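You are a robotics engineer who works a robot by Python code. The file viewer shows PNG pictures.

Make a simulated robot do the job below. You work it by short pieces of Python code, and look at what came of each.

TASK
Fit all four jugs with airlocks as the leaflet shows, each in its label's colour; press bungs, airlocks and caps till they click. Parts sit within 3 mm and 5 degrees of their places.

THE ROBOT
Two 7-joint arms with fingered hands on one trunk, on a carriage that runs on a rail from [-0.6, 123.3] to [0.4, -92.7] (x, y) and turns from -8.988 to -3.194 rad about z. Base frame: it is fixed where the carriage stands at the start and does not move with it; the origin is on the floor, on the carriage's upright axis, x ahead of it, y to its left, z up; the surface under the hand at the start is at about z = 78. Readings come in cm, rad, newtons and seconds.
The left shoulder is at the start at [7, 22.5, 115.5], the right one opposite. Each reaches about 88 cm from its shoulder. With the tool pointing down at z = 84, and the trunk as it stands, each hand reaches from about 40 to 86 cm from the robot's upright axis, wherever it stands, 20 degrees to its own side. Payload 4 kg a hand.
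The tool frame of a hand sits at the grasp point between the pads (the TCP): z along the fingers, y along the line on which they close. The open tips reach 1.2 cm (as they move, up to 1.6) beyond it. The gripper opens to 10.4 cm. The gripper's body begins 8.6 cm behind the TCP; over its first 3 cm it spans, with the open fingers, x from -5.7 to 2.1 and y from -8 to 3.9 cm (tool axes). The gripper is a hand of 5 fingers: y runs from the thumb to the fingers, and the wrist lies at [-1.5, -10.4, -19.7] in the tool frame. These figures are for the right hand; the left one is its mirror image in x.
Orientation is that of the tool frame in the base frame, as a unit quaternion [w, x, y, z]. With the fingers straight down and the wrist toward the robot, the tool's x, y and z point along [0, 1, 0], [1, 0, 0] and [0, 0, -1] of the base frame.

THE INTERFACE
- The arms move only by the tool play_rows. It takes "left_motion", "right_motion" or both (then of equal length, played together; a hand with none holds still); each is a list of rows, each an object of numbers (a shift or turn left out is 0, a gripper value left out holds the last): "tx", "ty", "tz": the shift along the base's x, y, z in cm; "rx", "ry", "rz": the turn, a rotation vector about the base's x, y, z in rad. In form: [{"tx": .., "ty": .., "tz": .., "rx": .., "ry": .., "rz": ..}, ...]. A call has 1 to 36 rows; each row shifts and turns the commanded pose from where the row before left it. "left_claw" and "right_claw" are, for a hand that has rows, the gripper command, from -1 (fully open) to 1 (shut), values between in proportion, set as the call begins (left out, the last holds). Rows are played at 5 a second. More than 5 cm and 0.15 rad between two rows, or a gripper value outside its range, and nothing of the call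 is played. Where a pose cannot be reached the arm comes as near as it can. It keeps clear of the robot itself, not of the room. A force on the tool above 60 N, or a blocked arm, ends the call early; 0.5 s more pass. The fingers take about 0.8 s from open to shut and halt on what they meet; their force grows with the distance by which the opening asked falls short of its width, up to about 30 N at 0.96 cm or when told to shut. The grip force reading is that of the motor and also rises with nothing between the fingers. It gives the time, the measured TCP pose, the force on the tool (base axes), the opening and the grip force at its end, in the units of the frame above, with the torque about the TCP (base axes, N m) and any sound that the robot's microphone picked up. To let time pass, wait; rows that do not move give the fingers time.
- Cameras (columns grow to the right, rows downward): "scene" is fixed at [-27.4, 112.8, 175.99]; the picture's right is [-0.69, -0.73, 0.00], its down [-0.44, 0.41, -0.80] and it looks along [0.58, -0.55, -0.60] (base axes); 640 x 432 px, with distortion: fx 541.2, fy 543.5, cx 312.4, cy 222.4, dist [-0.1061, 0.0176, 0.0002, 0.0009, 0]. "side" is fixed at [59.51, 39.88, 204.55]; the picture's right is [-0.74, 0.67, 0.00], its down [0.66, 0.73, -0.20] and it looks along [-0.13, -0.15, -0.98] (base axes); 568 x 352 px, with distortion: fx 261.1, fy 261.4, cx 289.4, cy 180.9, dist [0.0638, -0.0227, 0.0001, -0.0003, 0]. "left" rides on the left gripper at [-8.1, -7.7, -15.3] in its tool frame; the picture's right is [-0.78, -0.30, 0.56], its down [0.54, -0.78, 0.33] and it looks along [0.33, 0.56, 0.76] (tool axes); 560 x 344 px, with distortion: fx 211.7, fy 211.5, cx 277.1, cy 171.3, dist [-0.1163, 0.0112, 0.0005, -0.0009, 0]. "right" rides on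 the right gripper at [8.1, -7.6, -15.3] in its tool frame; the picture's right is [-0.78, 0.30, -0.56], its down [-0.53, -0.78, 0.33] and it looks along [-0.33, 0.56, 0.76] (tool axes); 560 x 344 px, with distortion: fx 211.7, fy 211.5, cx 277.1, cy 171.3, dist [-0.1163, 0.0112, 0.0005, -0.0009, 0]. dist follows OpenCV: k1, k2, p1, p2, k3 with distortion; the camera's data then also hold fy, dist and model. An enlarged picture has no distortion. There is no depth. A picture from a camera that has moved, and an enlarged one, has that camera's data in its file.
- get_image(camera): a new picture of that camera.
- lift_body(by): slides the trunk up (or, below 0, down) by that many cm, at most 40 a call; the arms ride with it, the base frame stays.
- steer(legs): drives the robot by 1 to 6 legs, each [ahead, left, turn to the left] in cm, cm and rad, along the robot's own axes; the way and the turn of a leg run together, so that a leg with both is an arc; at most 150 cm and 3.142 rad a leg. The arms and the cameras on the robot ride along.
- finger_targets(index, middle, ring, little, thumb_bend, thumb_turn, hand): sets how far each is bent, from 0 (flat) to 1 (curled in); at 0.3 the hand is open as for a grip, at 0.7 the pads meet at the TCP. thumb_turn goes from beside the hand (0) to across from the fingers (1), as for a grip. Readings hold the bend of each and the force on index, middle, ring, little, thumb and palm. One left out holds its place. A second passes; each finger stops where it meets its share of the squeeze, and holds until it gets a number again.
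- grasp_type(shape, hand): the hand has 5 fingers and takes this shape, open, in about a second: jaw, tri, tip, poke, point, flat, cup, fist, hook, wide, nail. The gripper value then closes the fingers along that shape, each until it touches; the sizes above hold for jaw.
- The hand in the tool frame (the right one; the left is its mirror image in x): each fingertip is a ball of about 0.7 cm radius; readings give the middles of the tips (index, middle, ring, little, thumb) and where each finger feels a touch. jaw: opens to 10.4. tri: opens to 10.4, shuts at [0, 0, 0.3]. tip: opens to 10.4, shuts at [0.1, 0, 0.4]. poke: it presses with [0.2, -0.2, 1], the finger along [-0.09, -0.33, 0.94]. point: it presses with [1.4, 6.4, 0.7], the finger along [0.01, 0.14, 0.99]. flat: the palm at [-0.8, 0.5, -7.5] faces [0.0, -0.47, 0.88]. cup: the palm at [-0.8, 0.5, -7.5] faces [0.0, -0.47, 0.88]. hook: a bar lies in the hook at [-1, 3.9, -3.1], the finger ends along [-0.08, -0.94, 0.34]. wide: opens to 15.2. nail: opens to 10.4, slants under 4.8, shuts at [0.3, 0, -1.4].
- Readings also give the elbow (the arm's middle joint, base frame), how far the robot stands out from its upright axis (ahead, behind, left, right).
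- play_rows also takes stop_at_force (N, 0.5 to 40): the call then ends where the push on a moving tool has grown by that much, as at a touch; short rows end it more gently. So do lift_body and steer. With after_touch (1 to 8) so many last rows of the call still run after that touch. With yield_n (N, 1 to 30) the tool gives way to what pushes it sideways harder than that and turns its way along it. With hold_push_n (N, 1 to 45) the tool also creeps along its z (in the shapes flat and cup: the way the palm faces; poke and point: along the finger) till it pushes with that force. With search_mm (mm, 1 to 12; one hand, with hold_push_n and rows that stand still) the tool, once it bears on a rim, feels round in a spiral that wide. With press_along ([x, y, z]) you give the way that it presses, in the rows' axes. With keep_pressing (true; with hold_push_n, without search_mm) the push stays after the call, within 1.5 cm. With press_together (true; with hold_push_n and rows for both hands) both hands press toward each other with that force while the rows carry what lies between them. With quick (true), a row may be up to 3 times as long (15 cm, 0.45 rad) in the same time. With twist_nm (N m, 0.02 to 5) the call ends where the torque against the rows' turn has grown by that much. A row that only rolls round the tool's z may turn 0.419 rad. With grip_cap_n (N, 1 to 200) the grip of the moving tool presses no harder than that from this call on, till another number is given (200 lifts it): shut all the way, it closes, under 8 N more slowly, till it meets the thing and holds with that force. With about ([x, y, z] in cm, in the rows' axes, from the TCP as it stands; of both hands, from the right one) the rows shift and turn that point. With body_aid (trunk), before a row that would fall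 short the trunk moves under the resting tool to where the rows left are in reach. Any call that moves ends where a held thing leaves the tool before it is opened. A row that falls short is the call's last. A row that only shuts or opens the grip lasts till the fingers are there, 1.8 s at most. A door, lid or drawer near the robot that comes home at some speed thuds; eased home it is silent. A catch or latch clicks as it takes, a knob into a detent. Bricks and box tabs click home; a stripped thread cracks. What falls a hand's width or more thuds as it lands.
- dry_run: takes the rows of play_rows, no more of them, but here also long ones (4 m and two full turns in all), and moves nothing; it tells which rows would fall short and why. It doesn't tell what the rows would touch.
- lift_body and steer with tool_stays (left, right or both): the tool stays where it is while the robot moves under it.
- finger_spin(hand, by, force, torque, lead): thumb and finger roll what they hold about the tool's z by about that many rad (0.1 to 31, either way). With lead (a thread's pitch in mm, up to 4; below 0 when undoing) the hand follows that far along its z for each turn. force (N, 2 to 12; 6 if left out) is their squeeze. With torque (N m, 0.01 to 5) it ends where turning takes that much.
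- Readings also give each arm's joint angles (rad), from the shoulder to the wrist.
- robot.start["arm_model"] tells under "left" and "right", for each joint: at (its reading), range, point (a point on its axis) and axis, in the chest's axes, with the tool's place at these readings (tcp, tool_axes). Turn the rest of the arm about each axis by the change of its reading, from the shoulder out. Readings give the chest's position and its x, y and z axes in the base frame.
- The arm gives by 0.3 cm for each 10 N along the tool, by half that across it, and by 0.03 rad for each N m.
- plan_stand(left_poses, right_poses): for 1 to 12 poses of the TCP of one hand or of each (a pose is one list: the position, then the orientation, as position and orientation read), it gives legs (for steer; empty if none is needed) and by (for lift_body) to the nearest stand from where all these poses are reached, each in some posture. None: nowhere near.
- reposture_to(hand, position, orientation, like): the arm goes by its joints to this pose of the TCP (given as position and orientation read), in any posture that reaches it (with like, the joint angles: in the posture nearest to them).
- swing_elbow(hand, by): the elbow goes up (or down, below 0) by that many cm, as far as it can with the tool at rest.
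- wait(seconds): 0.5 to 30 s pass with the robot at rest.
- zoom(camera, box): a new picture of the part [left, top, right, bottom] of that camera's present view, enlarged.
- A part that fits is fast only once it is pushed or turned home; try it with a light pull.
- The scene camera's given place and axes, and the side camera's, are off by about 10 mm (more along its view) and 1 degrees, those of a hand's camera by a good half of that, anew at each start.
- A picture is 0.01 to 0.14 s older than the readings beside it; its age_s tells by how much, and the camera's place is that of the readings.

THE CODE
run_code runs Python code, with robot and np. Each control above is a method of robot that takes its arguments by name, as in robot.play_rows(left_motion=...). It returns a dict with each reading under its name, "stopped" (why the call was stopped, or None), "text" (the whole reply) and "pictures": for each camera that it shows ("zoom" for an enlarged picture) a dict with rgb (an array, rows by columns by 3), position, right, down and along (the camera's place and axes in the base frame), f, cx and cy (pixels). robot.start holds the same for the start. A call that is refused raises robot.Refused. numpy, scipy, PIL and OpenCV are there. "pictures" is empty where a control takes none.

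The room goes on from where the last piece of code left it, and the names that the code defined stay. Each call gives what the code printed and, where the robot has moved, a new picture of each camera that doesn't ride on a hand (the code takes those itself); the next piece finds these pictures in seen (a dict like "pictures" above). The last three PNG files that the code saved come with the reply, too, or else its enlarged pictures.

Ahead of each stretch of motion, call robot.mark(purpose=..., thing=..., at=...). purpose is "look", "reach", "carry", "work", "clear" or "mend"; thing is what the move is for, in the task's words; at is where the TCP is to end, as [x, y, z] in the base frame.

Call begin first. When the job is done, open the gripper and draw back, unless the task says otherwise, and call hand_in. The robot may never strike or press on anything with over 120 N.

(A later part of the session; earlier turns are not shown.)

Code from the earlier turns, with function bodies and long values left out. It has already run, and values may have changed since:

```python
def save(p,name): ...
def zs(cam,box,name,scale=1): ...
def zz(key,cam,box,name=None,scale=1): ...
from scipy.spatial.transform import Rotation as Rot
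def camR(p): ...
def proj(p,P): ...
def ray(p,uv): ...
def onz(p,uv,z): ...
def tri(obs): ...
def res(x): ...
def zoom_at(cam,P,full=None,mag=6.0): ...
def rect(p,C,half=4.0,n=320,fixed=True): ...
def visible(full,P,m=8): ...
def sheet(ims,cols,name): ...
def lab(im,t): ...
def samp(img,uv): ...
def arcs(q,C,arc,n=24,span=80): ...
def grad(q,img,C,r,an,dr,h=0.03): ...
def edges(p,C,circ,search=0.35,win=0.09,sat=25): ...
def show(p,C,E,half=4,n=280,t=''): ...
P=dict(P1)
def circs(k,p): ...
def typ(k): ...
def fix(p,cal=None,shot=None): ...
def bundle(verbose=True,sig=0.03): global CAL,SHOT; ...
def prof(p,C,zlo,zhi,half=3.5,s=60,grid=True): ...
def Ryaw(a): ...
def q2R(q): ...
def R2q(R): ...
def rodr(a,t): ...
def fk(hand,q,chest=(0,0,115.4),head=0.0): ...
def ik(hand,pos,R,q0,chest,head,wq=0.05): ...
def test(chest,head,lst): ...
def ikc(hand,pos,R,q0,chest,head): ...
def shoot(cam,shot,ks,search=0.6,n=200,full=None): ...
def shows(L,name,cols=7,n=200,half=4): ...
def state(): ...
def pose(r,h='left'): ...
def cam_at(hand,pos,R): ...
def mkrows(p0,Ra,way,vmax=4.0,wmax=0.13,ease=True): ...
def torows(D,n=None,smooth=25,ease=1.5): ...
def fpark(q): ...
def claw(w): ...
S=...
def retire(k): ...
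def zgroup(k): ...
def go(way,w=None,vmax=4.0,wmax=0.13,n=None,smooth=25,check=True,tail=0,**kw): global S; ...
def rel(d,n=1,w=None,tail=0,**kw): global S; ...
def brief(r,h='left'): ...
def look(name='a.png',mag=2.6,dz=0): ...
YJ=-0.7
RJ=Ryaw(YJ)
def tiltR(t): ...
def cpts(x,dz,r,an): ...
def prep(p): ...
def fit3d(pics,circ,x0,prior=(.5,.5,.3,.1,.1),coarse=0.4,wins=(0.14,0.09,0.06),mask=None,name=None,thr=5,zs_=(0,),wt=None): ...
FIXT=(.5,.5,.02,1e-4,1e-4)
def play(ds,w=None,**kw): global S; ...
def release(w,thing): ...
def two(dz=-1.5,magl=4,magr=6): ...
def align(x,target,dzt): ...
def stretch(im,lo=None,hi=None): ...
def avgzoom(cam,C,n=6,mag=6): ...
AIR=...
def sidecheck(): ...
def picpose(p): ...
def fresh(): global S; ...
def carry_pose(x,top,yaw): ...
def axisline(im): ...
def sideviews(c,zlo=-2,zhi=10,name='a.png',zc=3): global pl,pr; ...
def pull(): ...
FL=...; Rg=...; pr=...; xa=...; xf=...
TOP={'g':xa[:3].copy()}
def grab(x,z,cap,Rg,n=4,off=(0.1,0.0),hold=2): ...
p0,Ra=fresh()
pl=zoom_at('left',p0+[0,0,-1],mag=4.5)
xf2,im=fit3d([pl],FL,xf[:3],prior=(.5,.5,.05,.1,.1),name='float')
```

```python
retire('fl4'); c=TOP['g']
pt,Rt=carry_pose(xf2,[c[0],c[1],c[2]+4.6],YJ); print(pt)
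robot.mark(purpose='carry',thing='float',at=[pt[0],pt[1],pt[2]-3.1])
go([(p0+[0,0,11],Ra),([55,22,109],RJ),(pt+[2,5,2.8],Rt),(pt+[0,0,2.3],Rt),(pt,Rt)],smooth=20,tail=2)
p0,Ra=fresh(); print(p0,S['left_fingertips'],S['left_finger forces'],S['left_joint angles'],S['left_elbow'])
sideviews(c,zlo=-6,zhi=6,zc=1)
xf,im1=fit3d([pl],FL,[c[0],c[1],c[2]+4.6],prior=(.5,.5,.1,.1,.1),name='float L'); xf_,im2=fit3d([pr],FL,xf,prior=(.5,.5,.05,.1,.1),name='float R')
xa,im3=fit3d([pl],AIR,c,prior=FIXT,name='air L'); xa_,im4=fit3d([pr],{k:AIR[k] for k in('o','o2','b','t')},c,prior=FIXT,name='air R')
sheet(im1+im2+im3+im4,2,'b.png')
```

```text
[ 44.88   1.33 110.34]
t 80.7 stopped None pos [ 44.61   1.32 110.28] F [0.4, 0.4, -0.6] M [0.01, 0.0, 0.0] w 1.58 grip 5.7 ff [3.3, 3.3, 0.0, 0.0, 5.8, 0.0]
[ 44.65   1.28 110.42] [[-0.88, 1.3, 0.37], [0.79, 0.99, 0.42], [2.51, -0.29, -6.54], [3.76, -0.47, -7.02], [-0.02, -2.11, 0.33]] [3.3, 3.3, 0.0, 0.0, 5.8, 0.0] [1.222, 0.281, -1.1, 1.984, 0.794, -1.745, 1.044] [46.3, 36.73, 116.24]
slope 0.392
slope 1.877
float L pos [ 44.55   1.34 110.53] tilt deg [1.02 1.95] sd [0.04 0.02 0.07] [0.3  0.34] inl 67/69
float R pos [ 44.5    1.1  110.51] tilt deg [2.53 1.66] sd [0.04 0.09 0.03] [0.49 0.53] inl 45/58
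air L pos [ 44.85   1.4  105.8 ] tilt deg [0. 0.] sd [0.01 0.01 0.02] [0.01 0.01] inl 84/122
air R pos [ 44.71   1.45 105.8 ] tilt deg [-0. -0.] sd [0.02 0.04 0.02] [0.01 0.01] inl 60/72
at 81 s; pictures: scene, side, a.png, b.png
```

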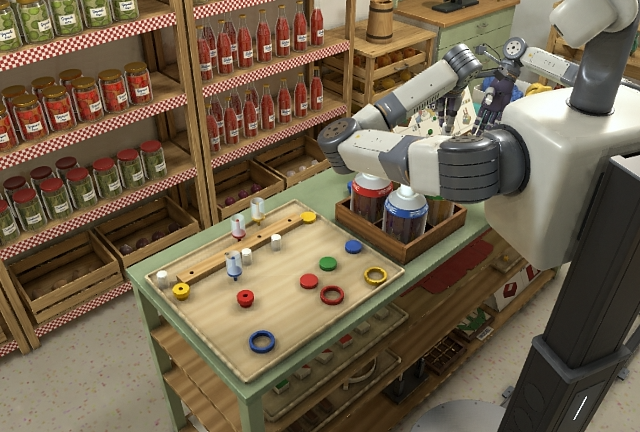

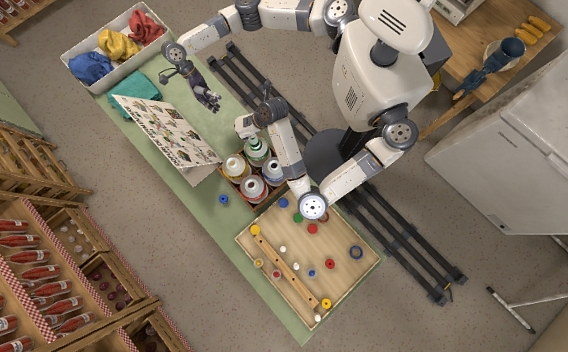

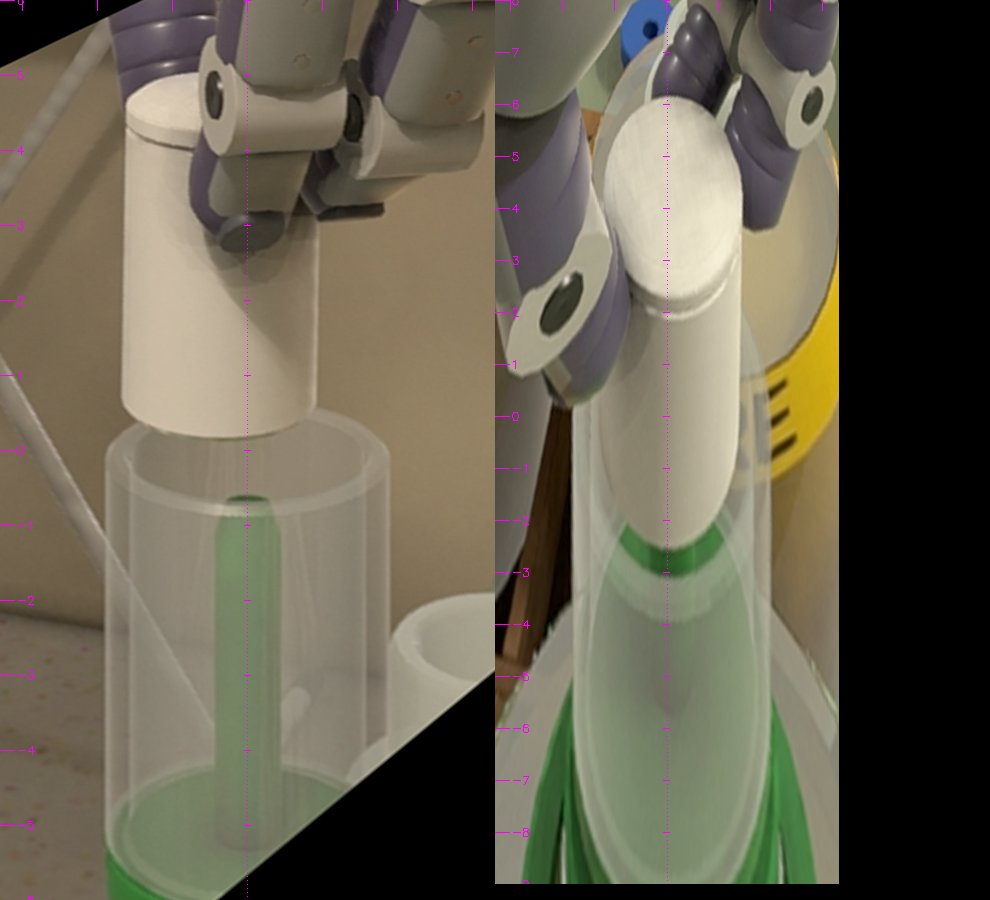

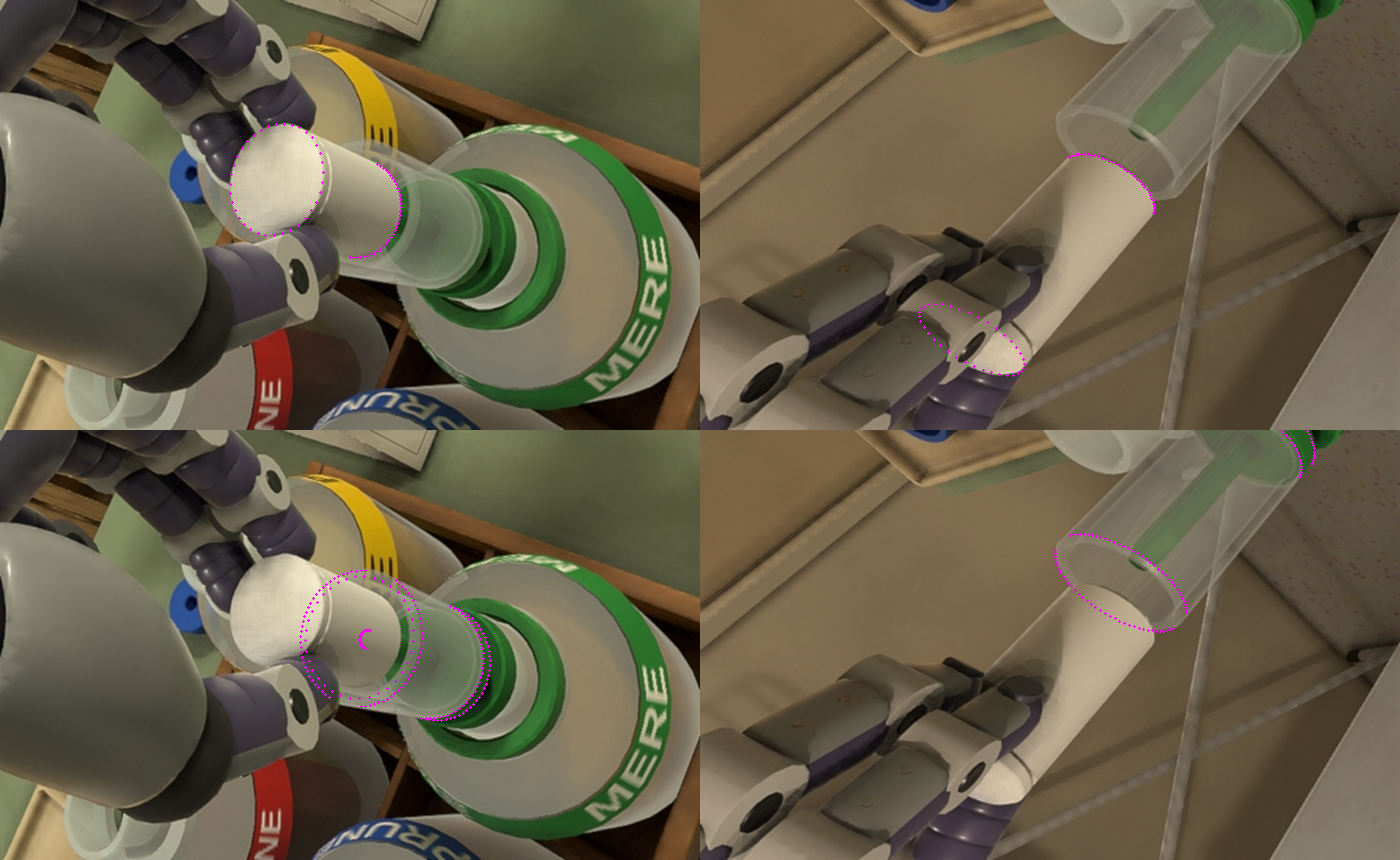

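```python
def shifted(p,d):
    q=dict(p); q['position']=np.array(p['position'])-d; return q
def joint(pl,pr,cl,cr,xg,tl,tr,c,zs_=(0,),coarse=0.4,name='b.png'):
    """part relative to a target at c, both seen in the same two pictures"""
    a,im3=fit3d([pl],tl,c,prior=FIXT,coarse=0.32,name='target L'); b,im4=fit3d([pr],tr,c,prior=FIXT,coarse=0.32,name='target R')
    L,R_=shifted(pl,a[:3]-c[:3]),shifted(pr,b[:3]-c[:3])
    x1,_=fit3d([L],cl,xg,prior=(.5,.5,.1,.1,.1),coarse=coarse,zs_=zs_,name='part L')
    x,im=fit3d([L,R_],[cl,cr],x1,prior=(.5,.5,.3,.1,.1),coarse=0.12,zs_=(-.1,0,.1),name='part L+R')
    sheet(im+im3+im4,2,name); print('offset of top',x[:2]-c[:2]); return x
AIRT={k:AIR[k] for k in('o','o2','b','t')}
x=joint(pl,pr,FL,FL,[c[0],c[1],c[2]+4.6],AIR,AIRT,c)
d,w=align(x,c,0)
assert abs(d[0]-0.37)<0.15 and abs(d[1])<0.15
D=x[2]-(c[2]+1.75)
play([np.r_[d*.7+[0,0,-0.05],w*.7],np.r_[d*.3+[0,0,-0.15],w*.3],(0,0,-0.3)]+[(0,0,-(D-0.7)/5)]*5+[(0,0,-0.2),(0,0,0)],stop_at_force=2.5)
sideviews(c,zlo=-6,zhi=6,zc=0)
```

```text
target L pos [ 44.85   1.4  105.8 ] tilt deg [0. 0.] sd [0.01 0.01 0.02] [0.01 0.01] inl 84/122
target R pos [ 44.71   1.45 105.8 ] tilt deg [-0. -0.] sd [0.02 0.04 0.02] [0.01 0.01] inl 60/72
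part L pos [ 44.43   1.41 110.53] tilt deg [1.02 1.93] sd [0.04 0.02 0.07] [0.3  0.34] inl 69/70
part L+R pos [ 44.48   1.41 110.41] tilt deg [0.99 2.02] sd [0.01 0.02 0.01] [0.3  0.27] inl 88/117
offset of top [-0.24 -0.06]
shift [0.24 0.06 0.  ] turn deg [-0.99 -2.02 -0.  ]
t 82.9 stopped None pos [ 45.14   1.48 107.66] F [-0.3, 0.9, -0.9] M [0.0, 0.01, -0.02] w 1.58 grip 5.4 ff [3.4, 3.3, 0.1, 0.0, 5.8, 0.0]
slope 0.393
slope 1.591
at 83 s; pictures: scene, side, b.png, a.png
```

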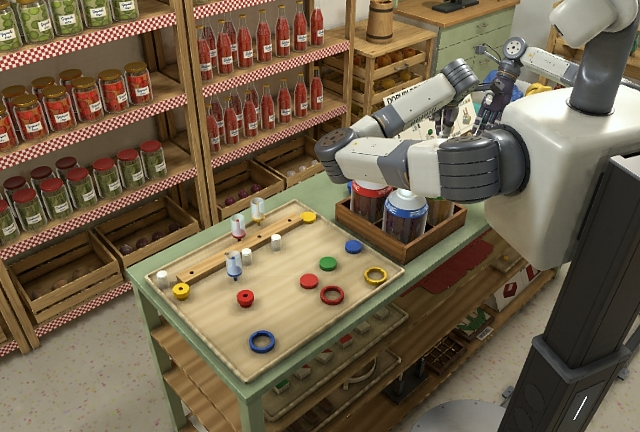

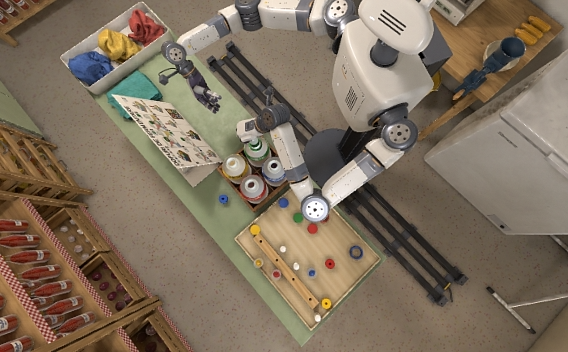

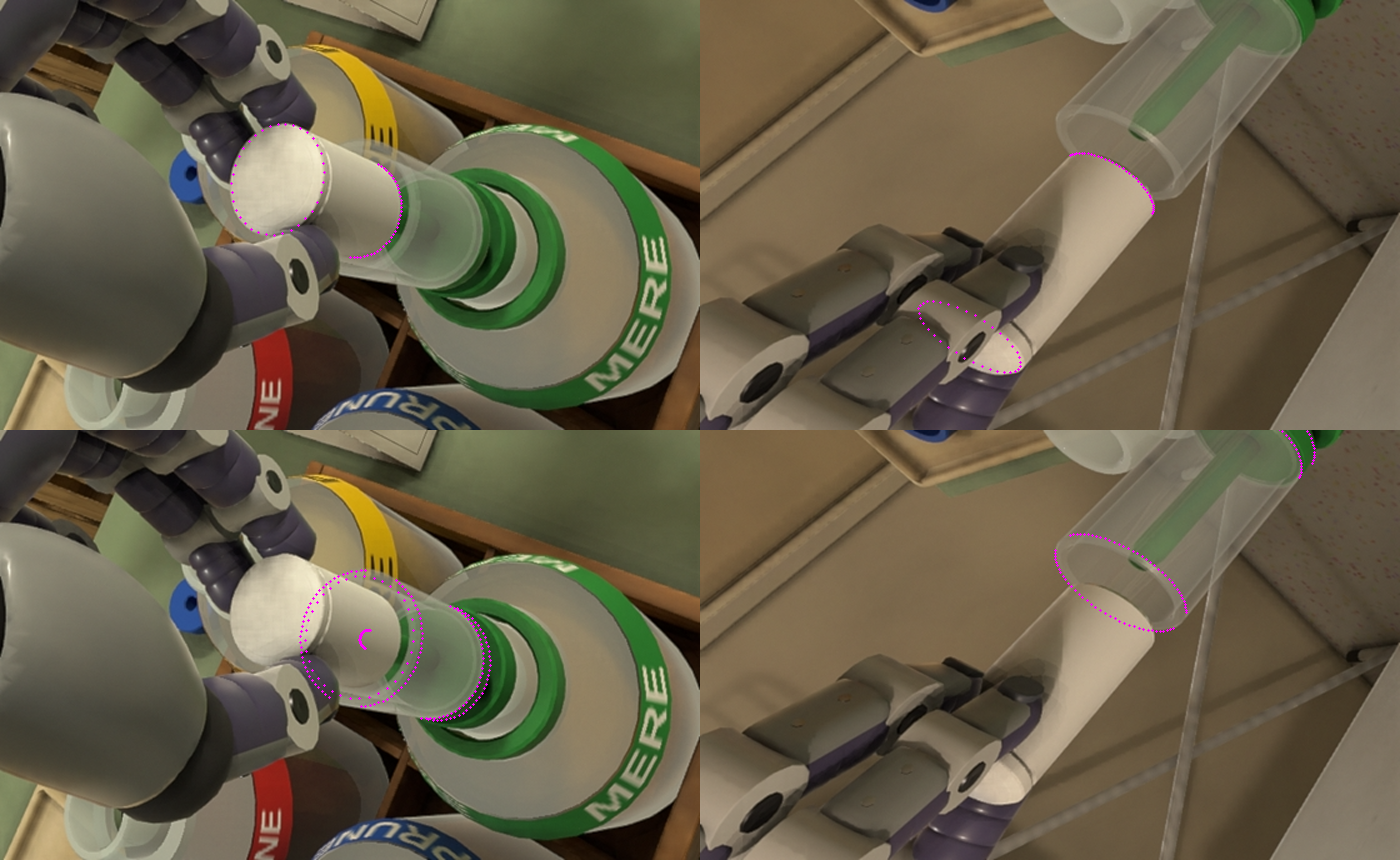

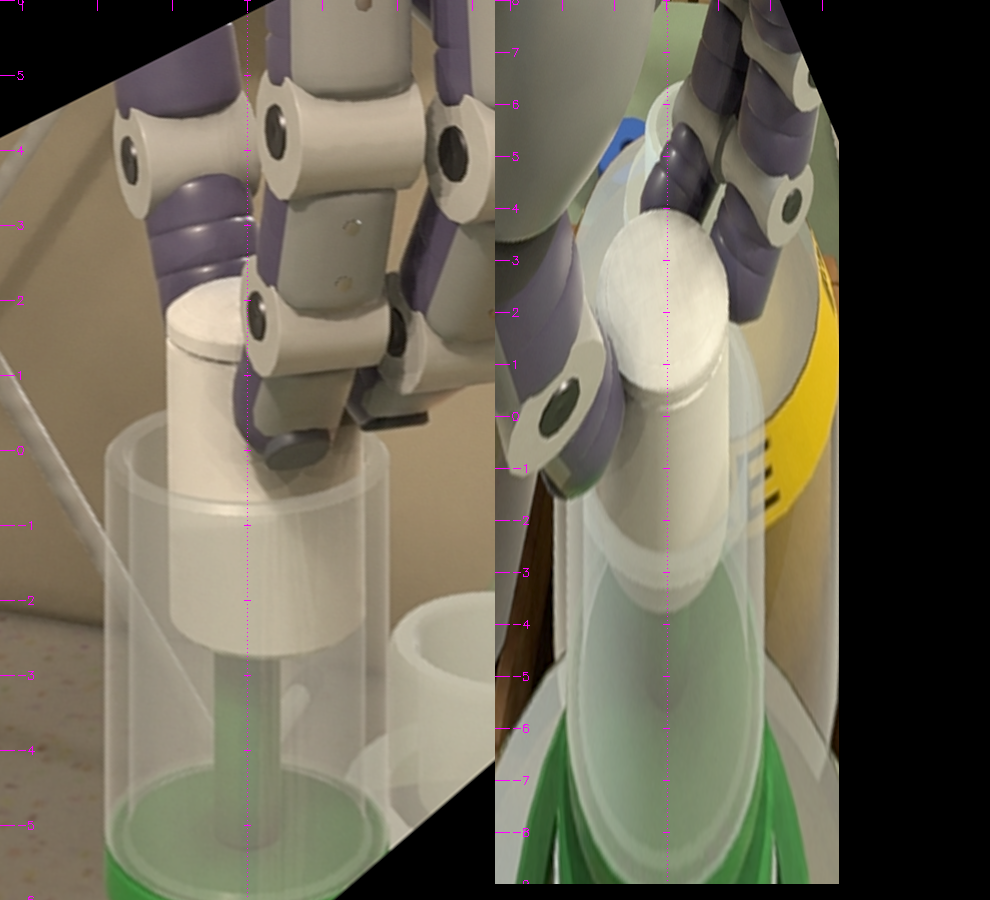

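```python
LOG=[]; CMD=None
_play=robot.play_rows
def track(rows):
    global CMD
    if CMD is None: CMD=list(pose(S))
    for r in rows:
        CMD[0]=CMD[0]+np.array([r.get(k,0) for k in('tx','ty','tz')]); CMD[1]=Rot.from_rotvec([r.get(k,0) for k in('rx','ry','rz')]).as_matrix()@CMD[1]
def run(rows,**kw):
    global S
    track(rows); S=robot.play_rows(left_motion=rows,**kw); brief(S)
    p,R=pose(S)
    if S['stopped']: CMD[0][2]=p[2]-0.057*S['left_wrist_force'][2]
    print('     meas-cmd',p-CMD[0],np.degrees(Rot.from_matrix(R@CMD[1].T).as_rotvec())); LOG.append((p,CMD[0].copy())); return S
def play(ds,w=None,**kw):
    rows=[dict(zip(['tx','ty','tz','rx','ry','rz'],[float(v) for v in d])) for d in ds]
    if w is not None: kw['left_claw']=claw(w)
    return run(rows,**kw)
play([(-0.14,-0.02,-0.1),(-0.08,0,-0.1),(0,0,-0.1),(0,0,0)],stop_at_force=2.5)
sideviews(c,zlo=-6,zhi=6,zc=0)
```

```text
t 83.9 stopped None pos [ 45.12   1.49 107.26] F [-0.3, 0.5, 0.7] M [0.01, 0.01, -0.01] w 1.58 grip 5.9 ff [3.4, 3.4, 0.0, 0.0, 5.7, 0.0]
     meas-cmd [ 0.2   0.03 -0.1 ] [-0.05  0.1  -0.  ]
slope 0.393
slope 1.497
at 84 s; pictures: scene, side, a.png
```

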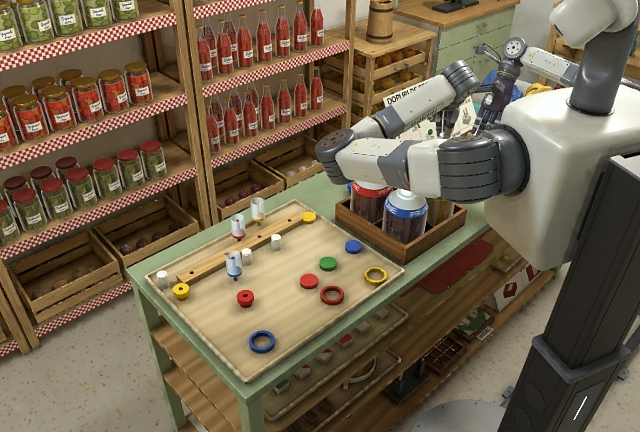

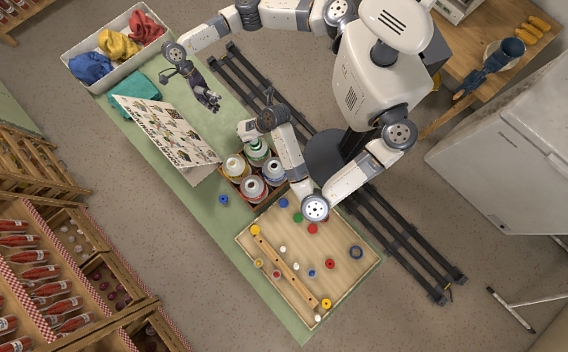

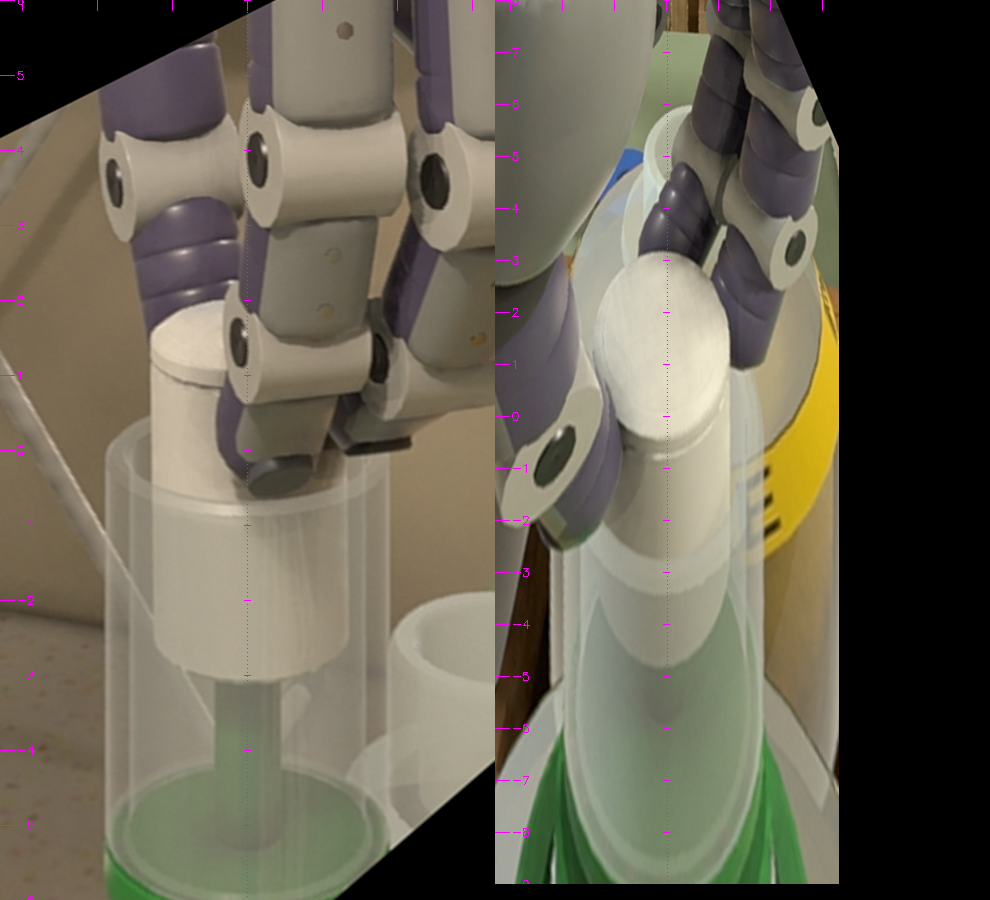

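```python
def go(way,w=None,vmax=4.0,wmax=0.13,n=None,smooth=20,check=True,tail=1,**kw):
    p0,Ra=fresh(); rows=torows(mkrows(p0,Ra,way,vmax,wmax),n=n,smooth=smooth)+[dict(tx=0.0)]*tail
    if check:
        d=robot.dry_run(left_motion=rows)
        if 'every row' not in d['text']: print('DRY:',d['text'][:400]); raise RuntimeError('out of reach')
    if w is not None: kw['left_claw']=claw(w)
    return run(rows,**kw)
release(6.3,'float')
sideviews(c,zlo=-7,zhi=4,zc=-2,name='b.png')
p0,Ra=fresh(); c=P['cap_g']; Rg=RJ
robot.mark(purpose='reach',thing='green cap',at=[c[0],c[1],79.9])
go([(p0+[0,0,3.5],Ra),([52,17,109],RJ),([c[0]+2,c[1]-3,97],Rg),([c[0],c[1],89],Rg),([c[0],c[1],82.6],Rg)],tail=2)
CAP={'o':[-0.08,2.307,'far'],'b':[-1.22,2.307,'near'],'t':[0,2.15,'near',70]}
pl=zoom_at('left',c+[0,0,-0.5],mag=4.5); xc,im=fit3d([pl],CAP,c,prior=FIXT,name='cap'); print(c,fresh()[0],S['left_elbow'])
pr=zoom_at('right',TOP['g']+[0,0,-2.5],mag=5); pr['shot']='right2'
sheet(im+[axisline(prof(pr,TOP['g'],-7,2,s=70))],2,'a.png')
```

```text
t 85.5 stopped None pos [ 45.11   1.47 107.28] F [0.4, -0.9, 0.0] M [-0.01, -0.02, 0.01] w 6.39 grip 0.0 ff [0.0, 0.0, 0.0, 0.0, 0.0, 0.1]
     meas-cmd [ 0.19  0.01 -0.08] [-0.05  0.1  -0.11]
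slope 0.393
slope 1.499
t 89.2 stopped None pos [51.09 36.79 82.42] F [-0.1, 0.1, 0.1] M [-0.02, 0.0, 0.0] w 6.41 grip 0.1 ff [0.1, 0.0, 0.1, 0.1, 0.1, 0.1]
     meas-cmd [-0.14 -0.07 -0.25] [ 0.07 -0.1  -0.33]
cap pos [51.23 36.87 79.86] tilt deg [0. 0.] sd [0.01 0.01 0.02] [0.01 0.01] inl 73/94
[51.12 36.91 79.85] [51.06 36.81 82.55] [30.23, 69.44, 117.33]
slope 0.394
at 89 s; pictures: scene, side, b.png, a.png
```

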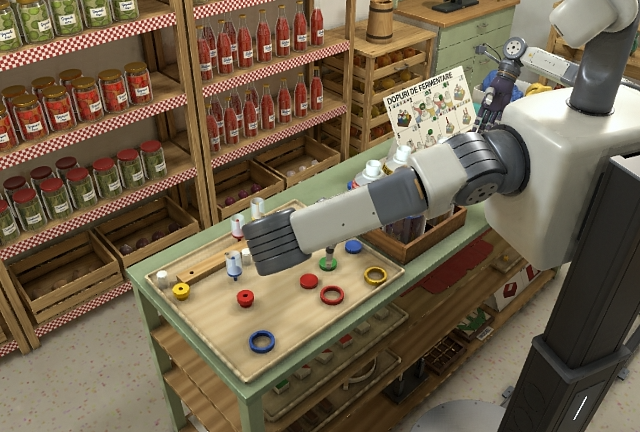

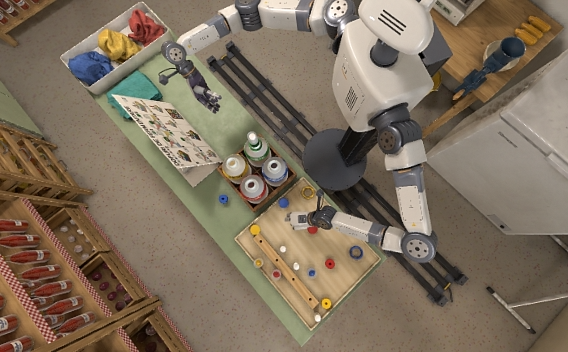

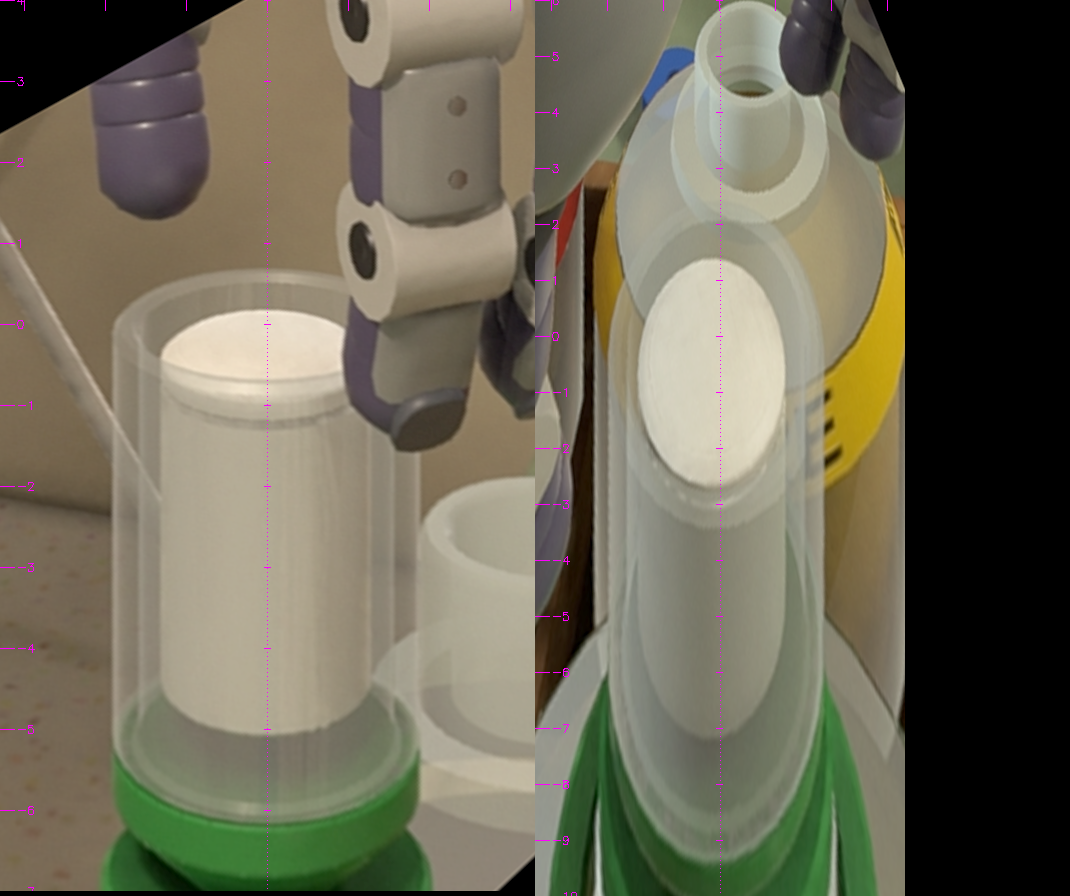

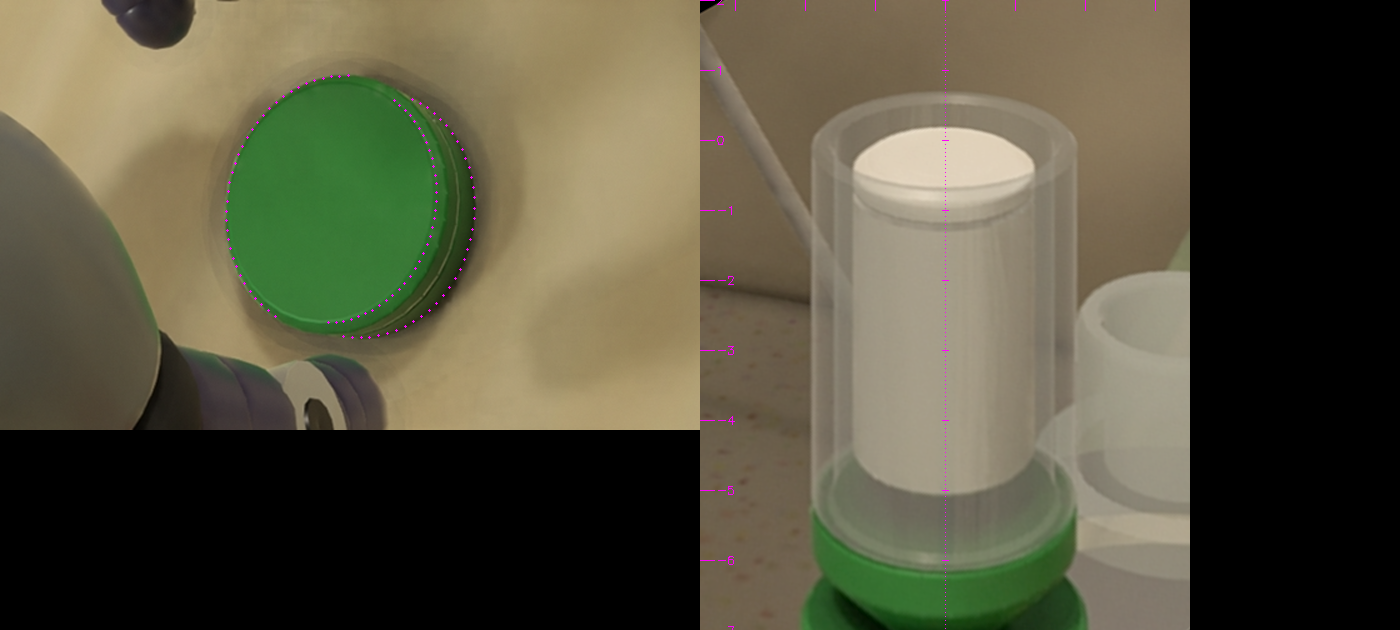

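```python
grab(xc,79.9,26,Rg)
p0,Ra=fresh(); pl=zoom_at('left',p0+[0,0,-0.5],mag=4.5); xc2,im=fit3d([pl],CAP,xc[:3],prior=(.5,.5,.05,.1,.1),name='cap'); print('in hand',Ra.T@(xc2[:3]-p0)); sheet(im,1,'a.png')
```

```text
t 90.4 stopped None pos [51.4  36.83 79.87] F [0.6, 1.0, 0.4] M [-0.05, 0.02, 0.03] w 6.41 grip 0.1 ff [0.0, 0.0, 0.1, 0.1, 0.0, 0.0]
     meas-cmd [ 0.06 -0.01 -0.15] [ 0.03 -0.27 -0.48]
t 92.1 stopped None pos [51.4  36.84 79.89] F [1.0, 0.4, 0.5] M [-0.01, 0.01, 0.03] w 3.52 grip 23.1 ff [12.1, 9.3, 0.0, 0.0, 21.1, 0.0]
     meas-cmd [ 0.06  0.   -0.13] [ 0.07 -0.38 -0.48]
[[-0.95, 2.55, 0.43], [0.86, 2.29, 0.43], [2.47, -0.7, -5.91], [3.62, -0.84, -6.46], [0.04, -2.77, 0.31]]
cap pos [51.25 36.66 79.9 ] tilt deg [1.97 1.59] sd [0.02 0.01 0.04] [0.52 0.43] inl 87/101
in hand [-0.18  0.12 -0.03]
at 92 s; pictures: scene, side, a.png
```

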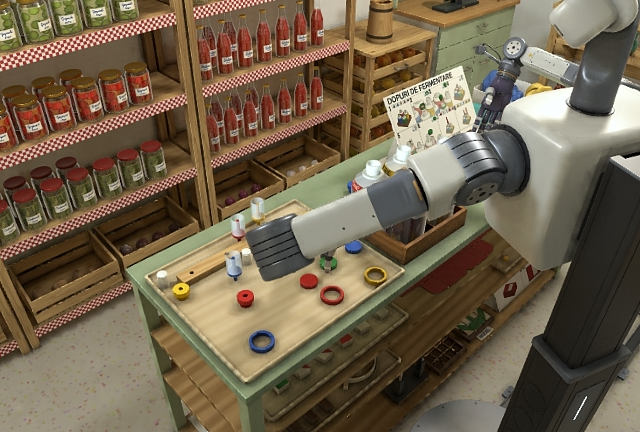

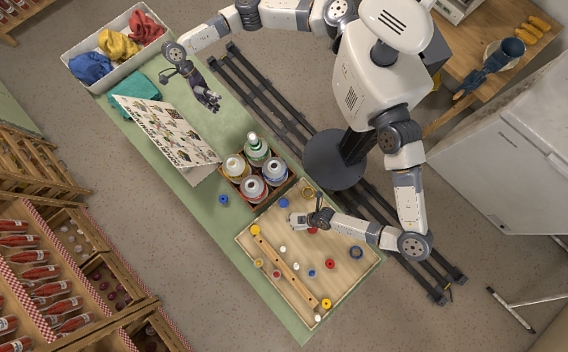

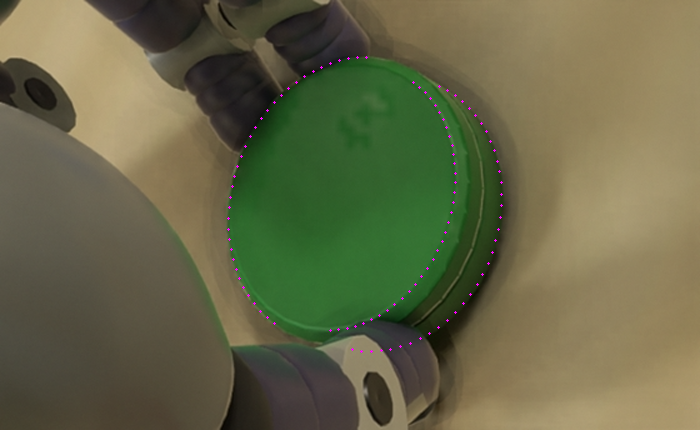

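```python
retire('cap_g'); c=TOP['g']
x_=xc2.copy(); x_[3:]*=0.4
pt,Rt=carry_pose(x_,[c[0],c[1],c[2]+1.9],YJ); print(pt)
robot.mark(purpose='carry',thing='green cap',at=[pt[0],pt[1],pt[2]-1.3])
go([(p0+[1,0,12],Ra),([54,24,105],RJ),(pt+[2,6,3.6],Rt),(pt+[0,0,3.4],Rt),(pt,Rt)],tail=2)
p0,Ra=fresh(); print(p0,S['left_fingertips'],S['left_joint angles'],S['left_elbow'])
sideviews(c,zlo=-6,zhi=4,zc=-1)
x=joint(pl,pr,CAP,CAP,[c[0],c[1],c[2]+1.9],{k:AIR[k] for k in('o2','b','t')},AIRT,c)
```

```text
[ 44.74   1.69 107.67]
t 96.1 stopped None pos [ 44.89   1.75 107.51] F [0.1, 0.2, 0.3] M [0.01, -0.01, -0.01] w 3.22 grip 26.2 ff [14.3, 11.0, 0.0, 0.0, 24.0, 0.0]
     meas-cmd [ 0.08  0.1  -0.31] [ 0.38 -0.09 -0.25]
[ 44.9    1.67 107.74] [[-0.91, 2.41, 0.47], [0.87, 2.06, 0.39], [2.62, -0.39, -6.65], [3.68, -0.65, -7.09], [-0.14, -2.84, 0.26]] [1.157, 0.309, -1.141, 2.012, 0.7, -1.702, 1.04] [45.79, 38.16, 114.26]
slope 0.393
slope 1.562
target L pos [ 44.9    1.49 105.8 ] tilt deg [-0.  0.] sd [0.01 0.01 0.02] [0.01 0.01] inl 70/84
target R pos [ 44.75   1.39 105.82] tilt deg [-0.  0.] sd [0.02 0.03 0.02] [0.01 0.01] inl 64/99
part L pos [ 44.53   1.46 107.83] tilt deg [1.1 0.2] sd [0.03 0.01 0.05] [0.61 0.48] inl 81/91
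part L+R pos [ 44.53   1.46 107.83] tilt deg [1.09 0.15] sd [0.01 0.01 0.01] [0.45 0.3 ] inl 95/111
offset of top [-0.2  -0.01]
at 96 s; pictures: scene, side, a.png, b.png
```

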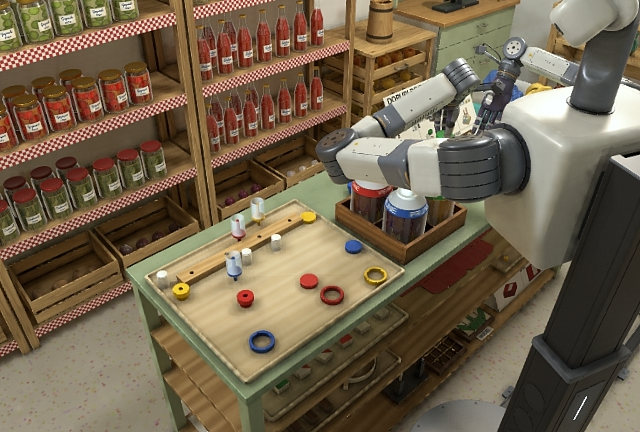

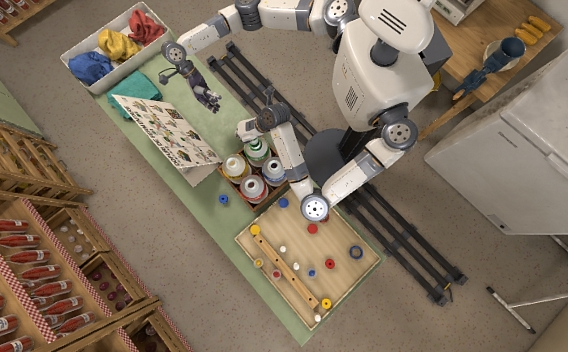

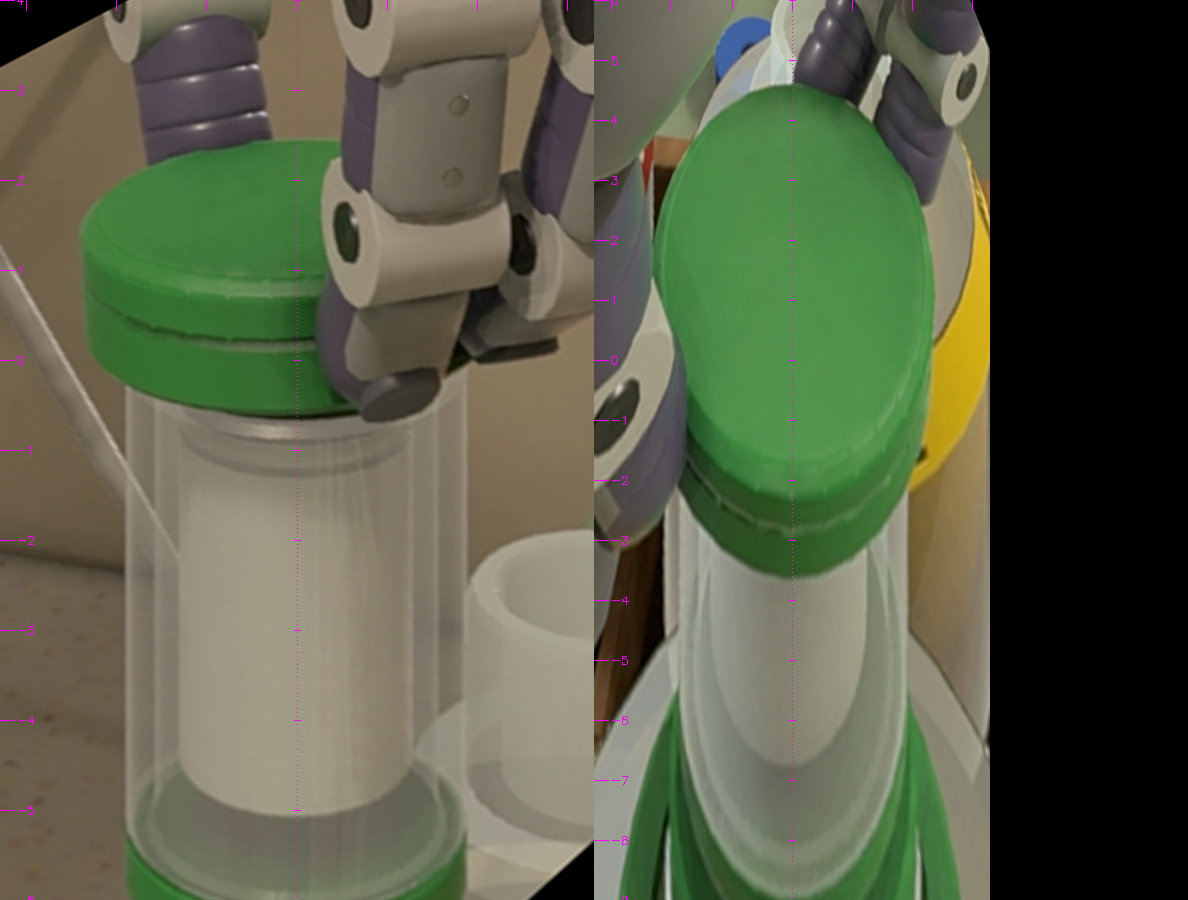

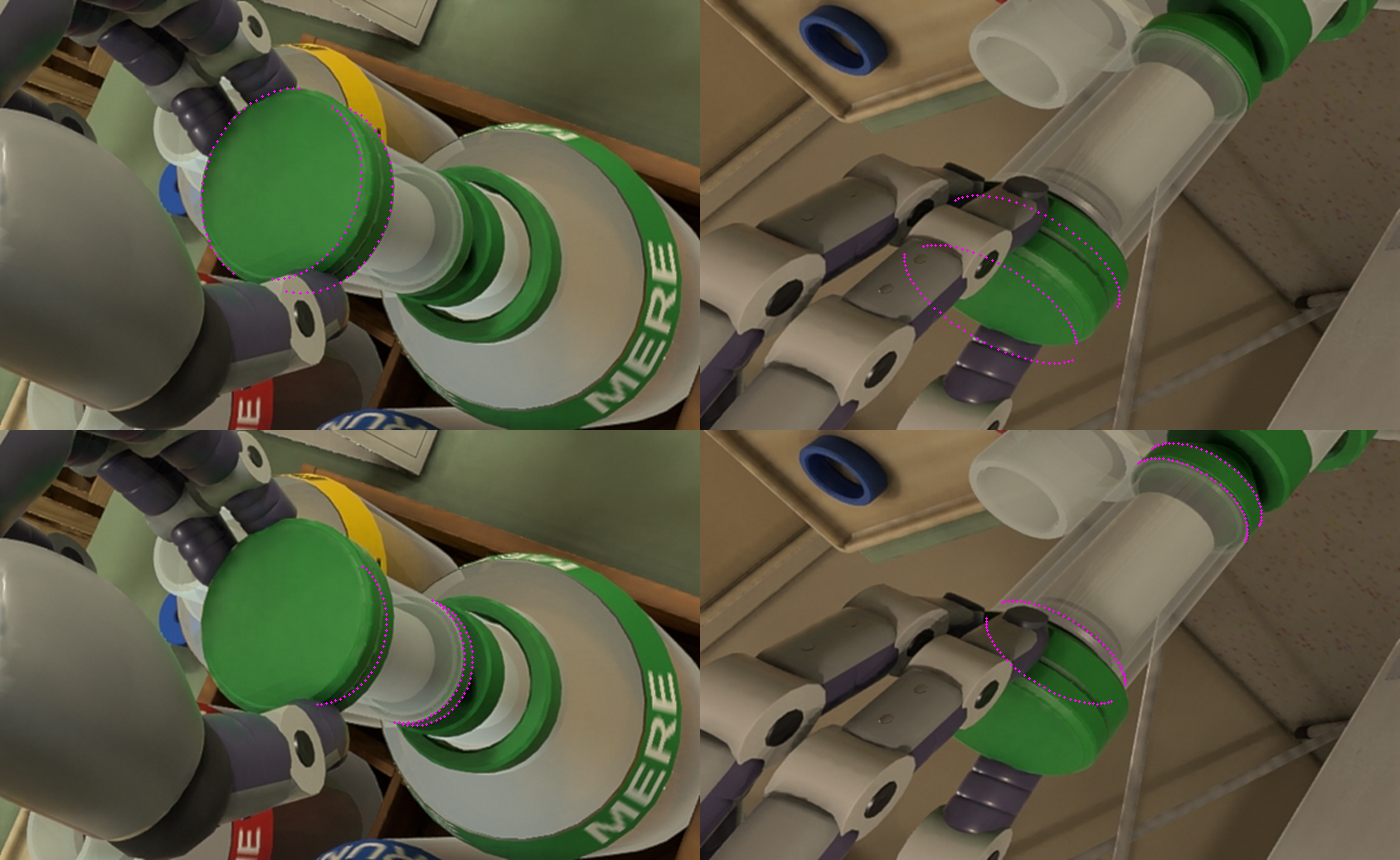

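```python
def score(p,circ,x):
    q=fix(p); img=prep(p); s=0
    for nm,c_ in circ.items():
        an=arcs(q,x,c_[2],n=36,span=c_[3] if len(c_)>3 else 80); u=proj(q,cpts(x,c_[0],c_[1],an)); tg=proj(q,cpts(x,c_[0],c_[1],an+.01))-u; nr=np.c_[tg[:,1],-tg[:,0]]/np.linalg.norm(tg,axis=1)[:,None]
        s+=np.tanh(np.linalg.norm(samp(img,u+nr*1.6)-samp(img,u-nr*1.6),axis=1)/40).mean()
    return s
def joint(pl,pr,cl,cr,xg,tl,tr,c,coarse=0.4,name='b.png'):
    a,im3=fit3d([pl],tl,c,prior=FIXT,coarse=0.32,name='target L'); b,im4=fit3d([pr],tr,c,prior=FIXT,coarse=0.32,name='target R')
    L,R_=shifted(pl,a[:3]-c[:3]),shifted(pr,b[:3]-c[:3])
    x1,_=fit3d([L],cl,xg,prior=(.5,.5,.1,.1,.1),coarse=coarse,name='part L')
    v=x1[:3]-fix(L)['position']; v/=np.linalg.norm(v); best=(-1,)
    for t in np.arange(-0.7,0.71,0.04):
        for sx in (-.12,-.06,0,.06,.12):
            y=x1.copy(); y[:3]+=v*t+[sx,0,0]; best=max(best,(score(R_,cr,y),t,sx))
    x1[:3]+=v*best[1]; print('   along ray %.2f, side %.2f'%best[1:])
    x,im=fit3d([L,R_],[cl,cr],x1,prior=(.5,.5,.3,.1,.1),coarse=0,name='part L+R')
    sheet(im+im3+im4,2,name); print('offset of top',x[:2]-c[:2],'height',round(x[2]-c[2],2)); return x
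x=joint(pl,pr,CAP,CAP,[c[0],c[1],c[2]+1.9],{k:AIR[k] for k in('b','t')},AIRT,c)
play([(0.07,0,-0.1)]+[(0,0,-0.16)]*5,stop_at_force=4)
sideviews(c,zlo=-6,zhi=4,zc=-1)
```

```text
target L pos [ 44.9    1.48 105.8 ] tilt deg [0. 0.] sd [0.01 0.01 0.02] [0.01 0.01] inl 63/68
target R pos [ 44.75   1.39 105.82] tilt deg [-0.  0.] sd [0.02 0.03 0.02] [0.01 0.01] inl 64/99
part L pos [ 44.53   1.46 107.82] tilt deg [1.16 0.17] sd [0.03 0.01 0.05] [0.61 0.48] inl 81/92
   along ray 0.62, side -0.12
part L+R pos [ 44.83   1.5  107.39] tilt deg [ 3.06 -2.37] sd [0.01 0.01 0.01] [0.3  0.36] inl 86/112
offset of top [0.1  0.03] height 1.59
t 97.6 stopped None pos [ 44.95   1.61 106.76] F [0.3, -0.9, -0.4] M [0.0, -0.01, 0.0] w 3.22 grip 26.2 ff [14.3, 11.4, 0.0, 0.0, 23.8, 0.1]
     meas-cmd [ 0.07 -0.04 -0.16] [ 0.38 -0.09 -0.25]
slope 0.393
slope 1.472
at 98 s; pictures: scene, side, b.png, a.png
```

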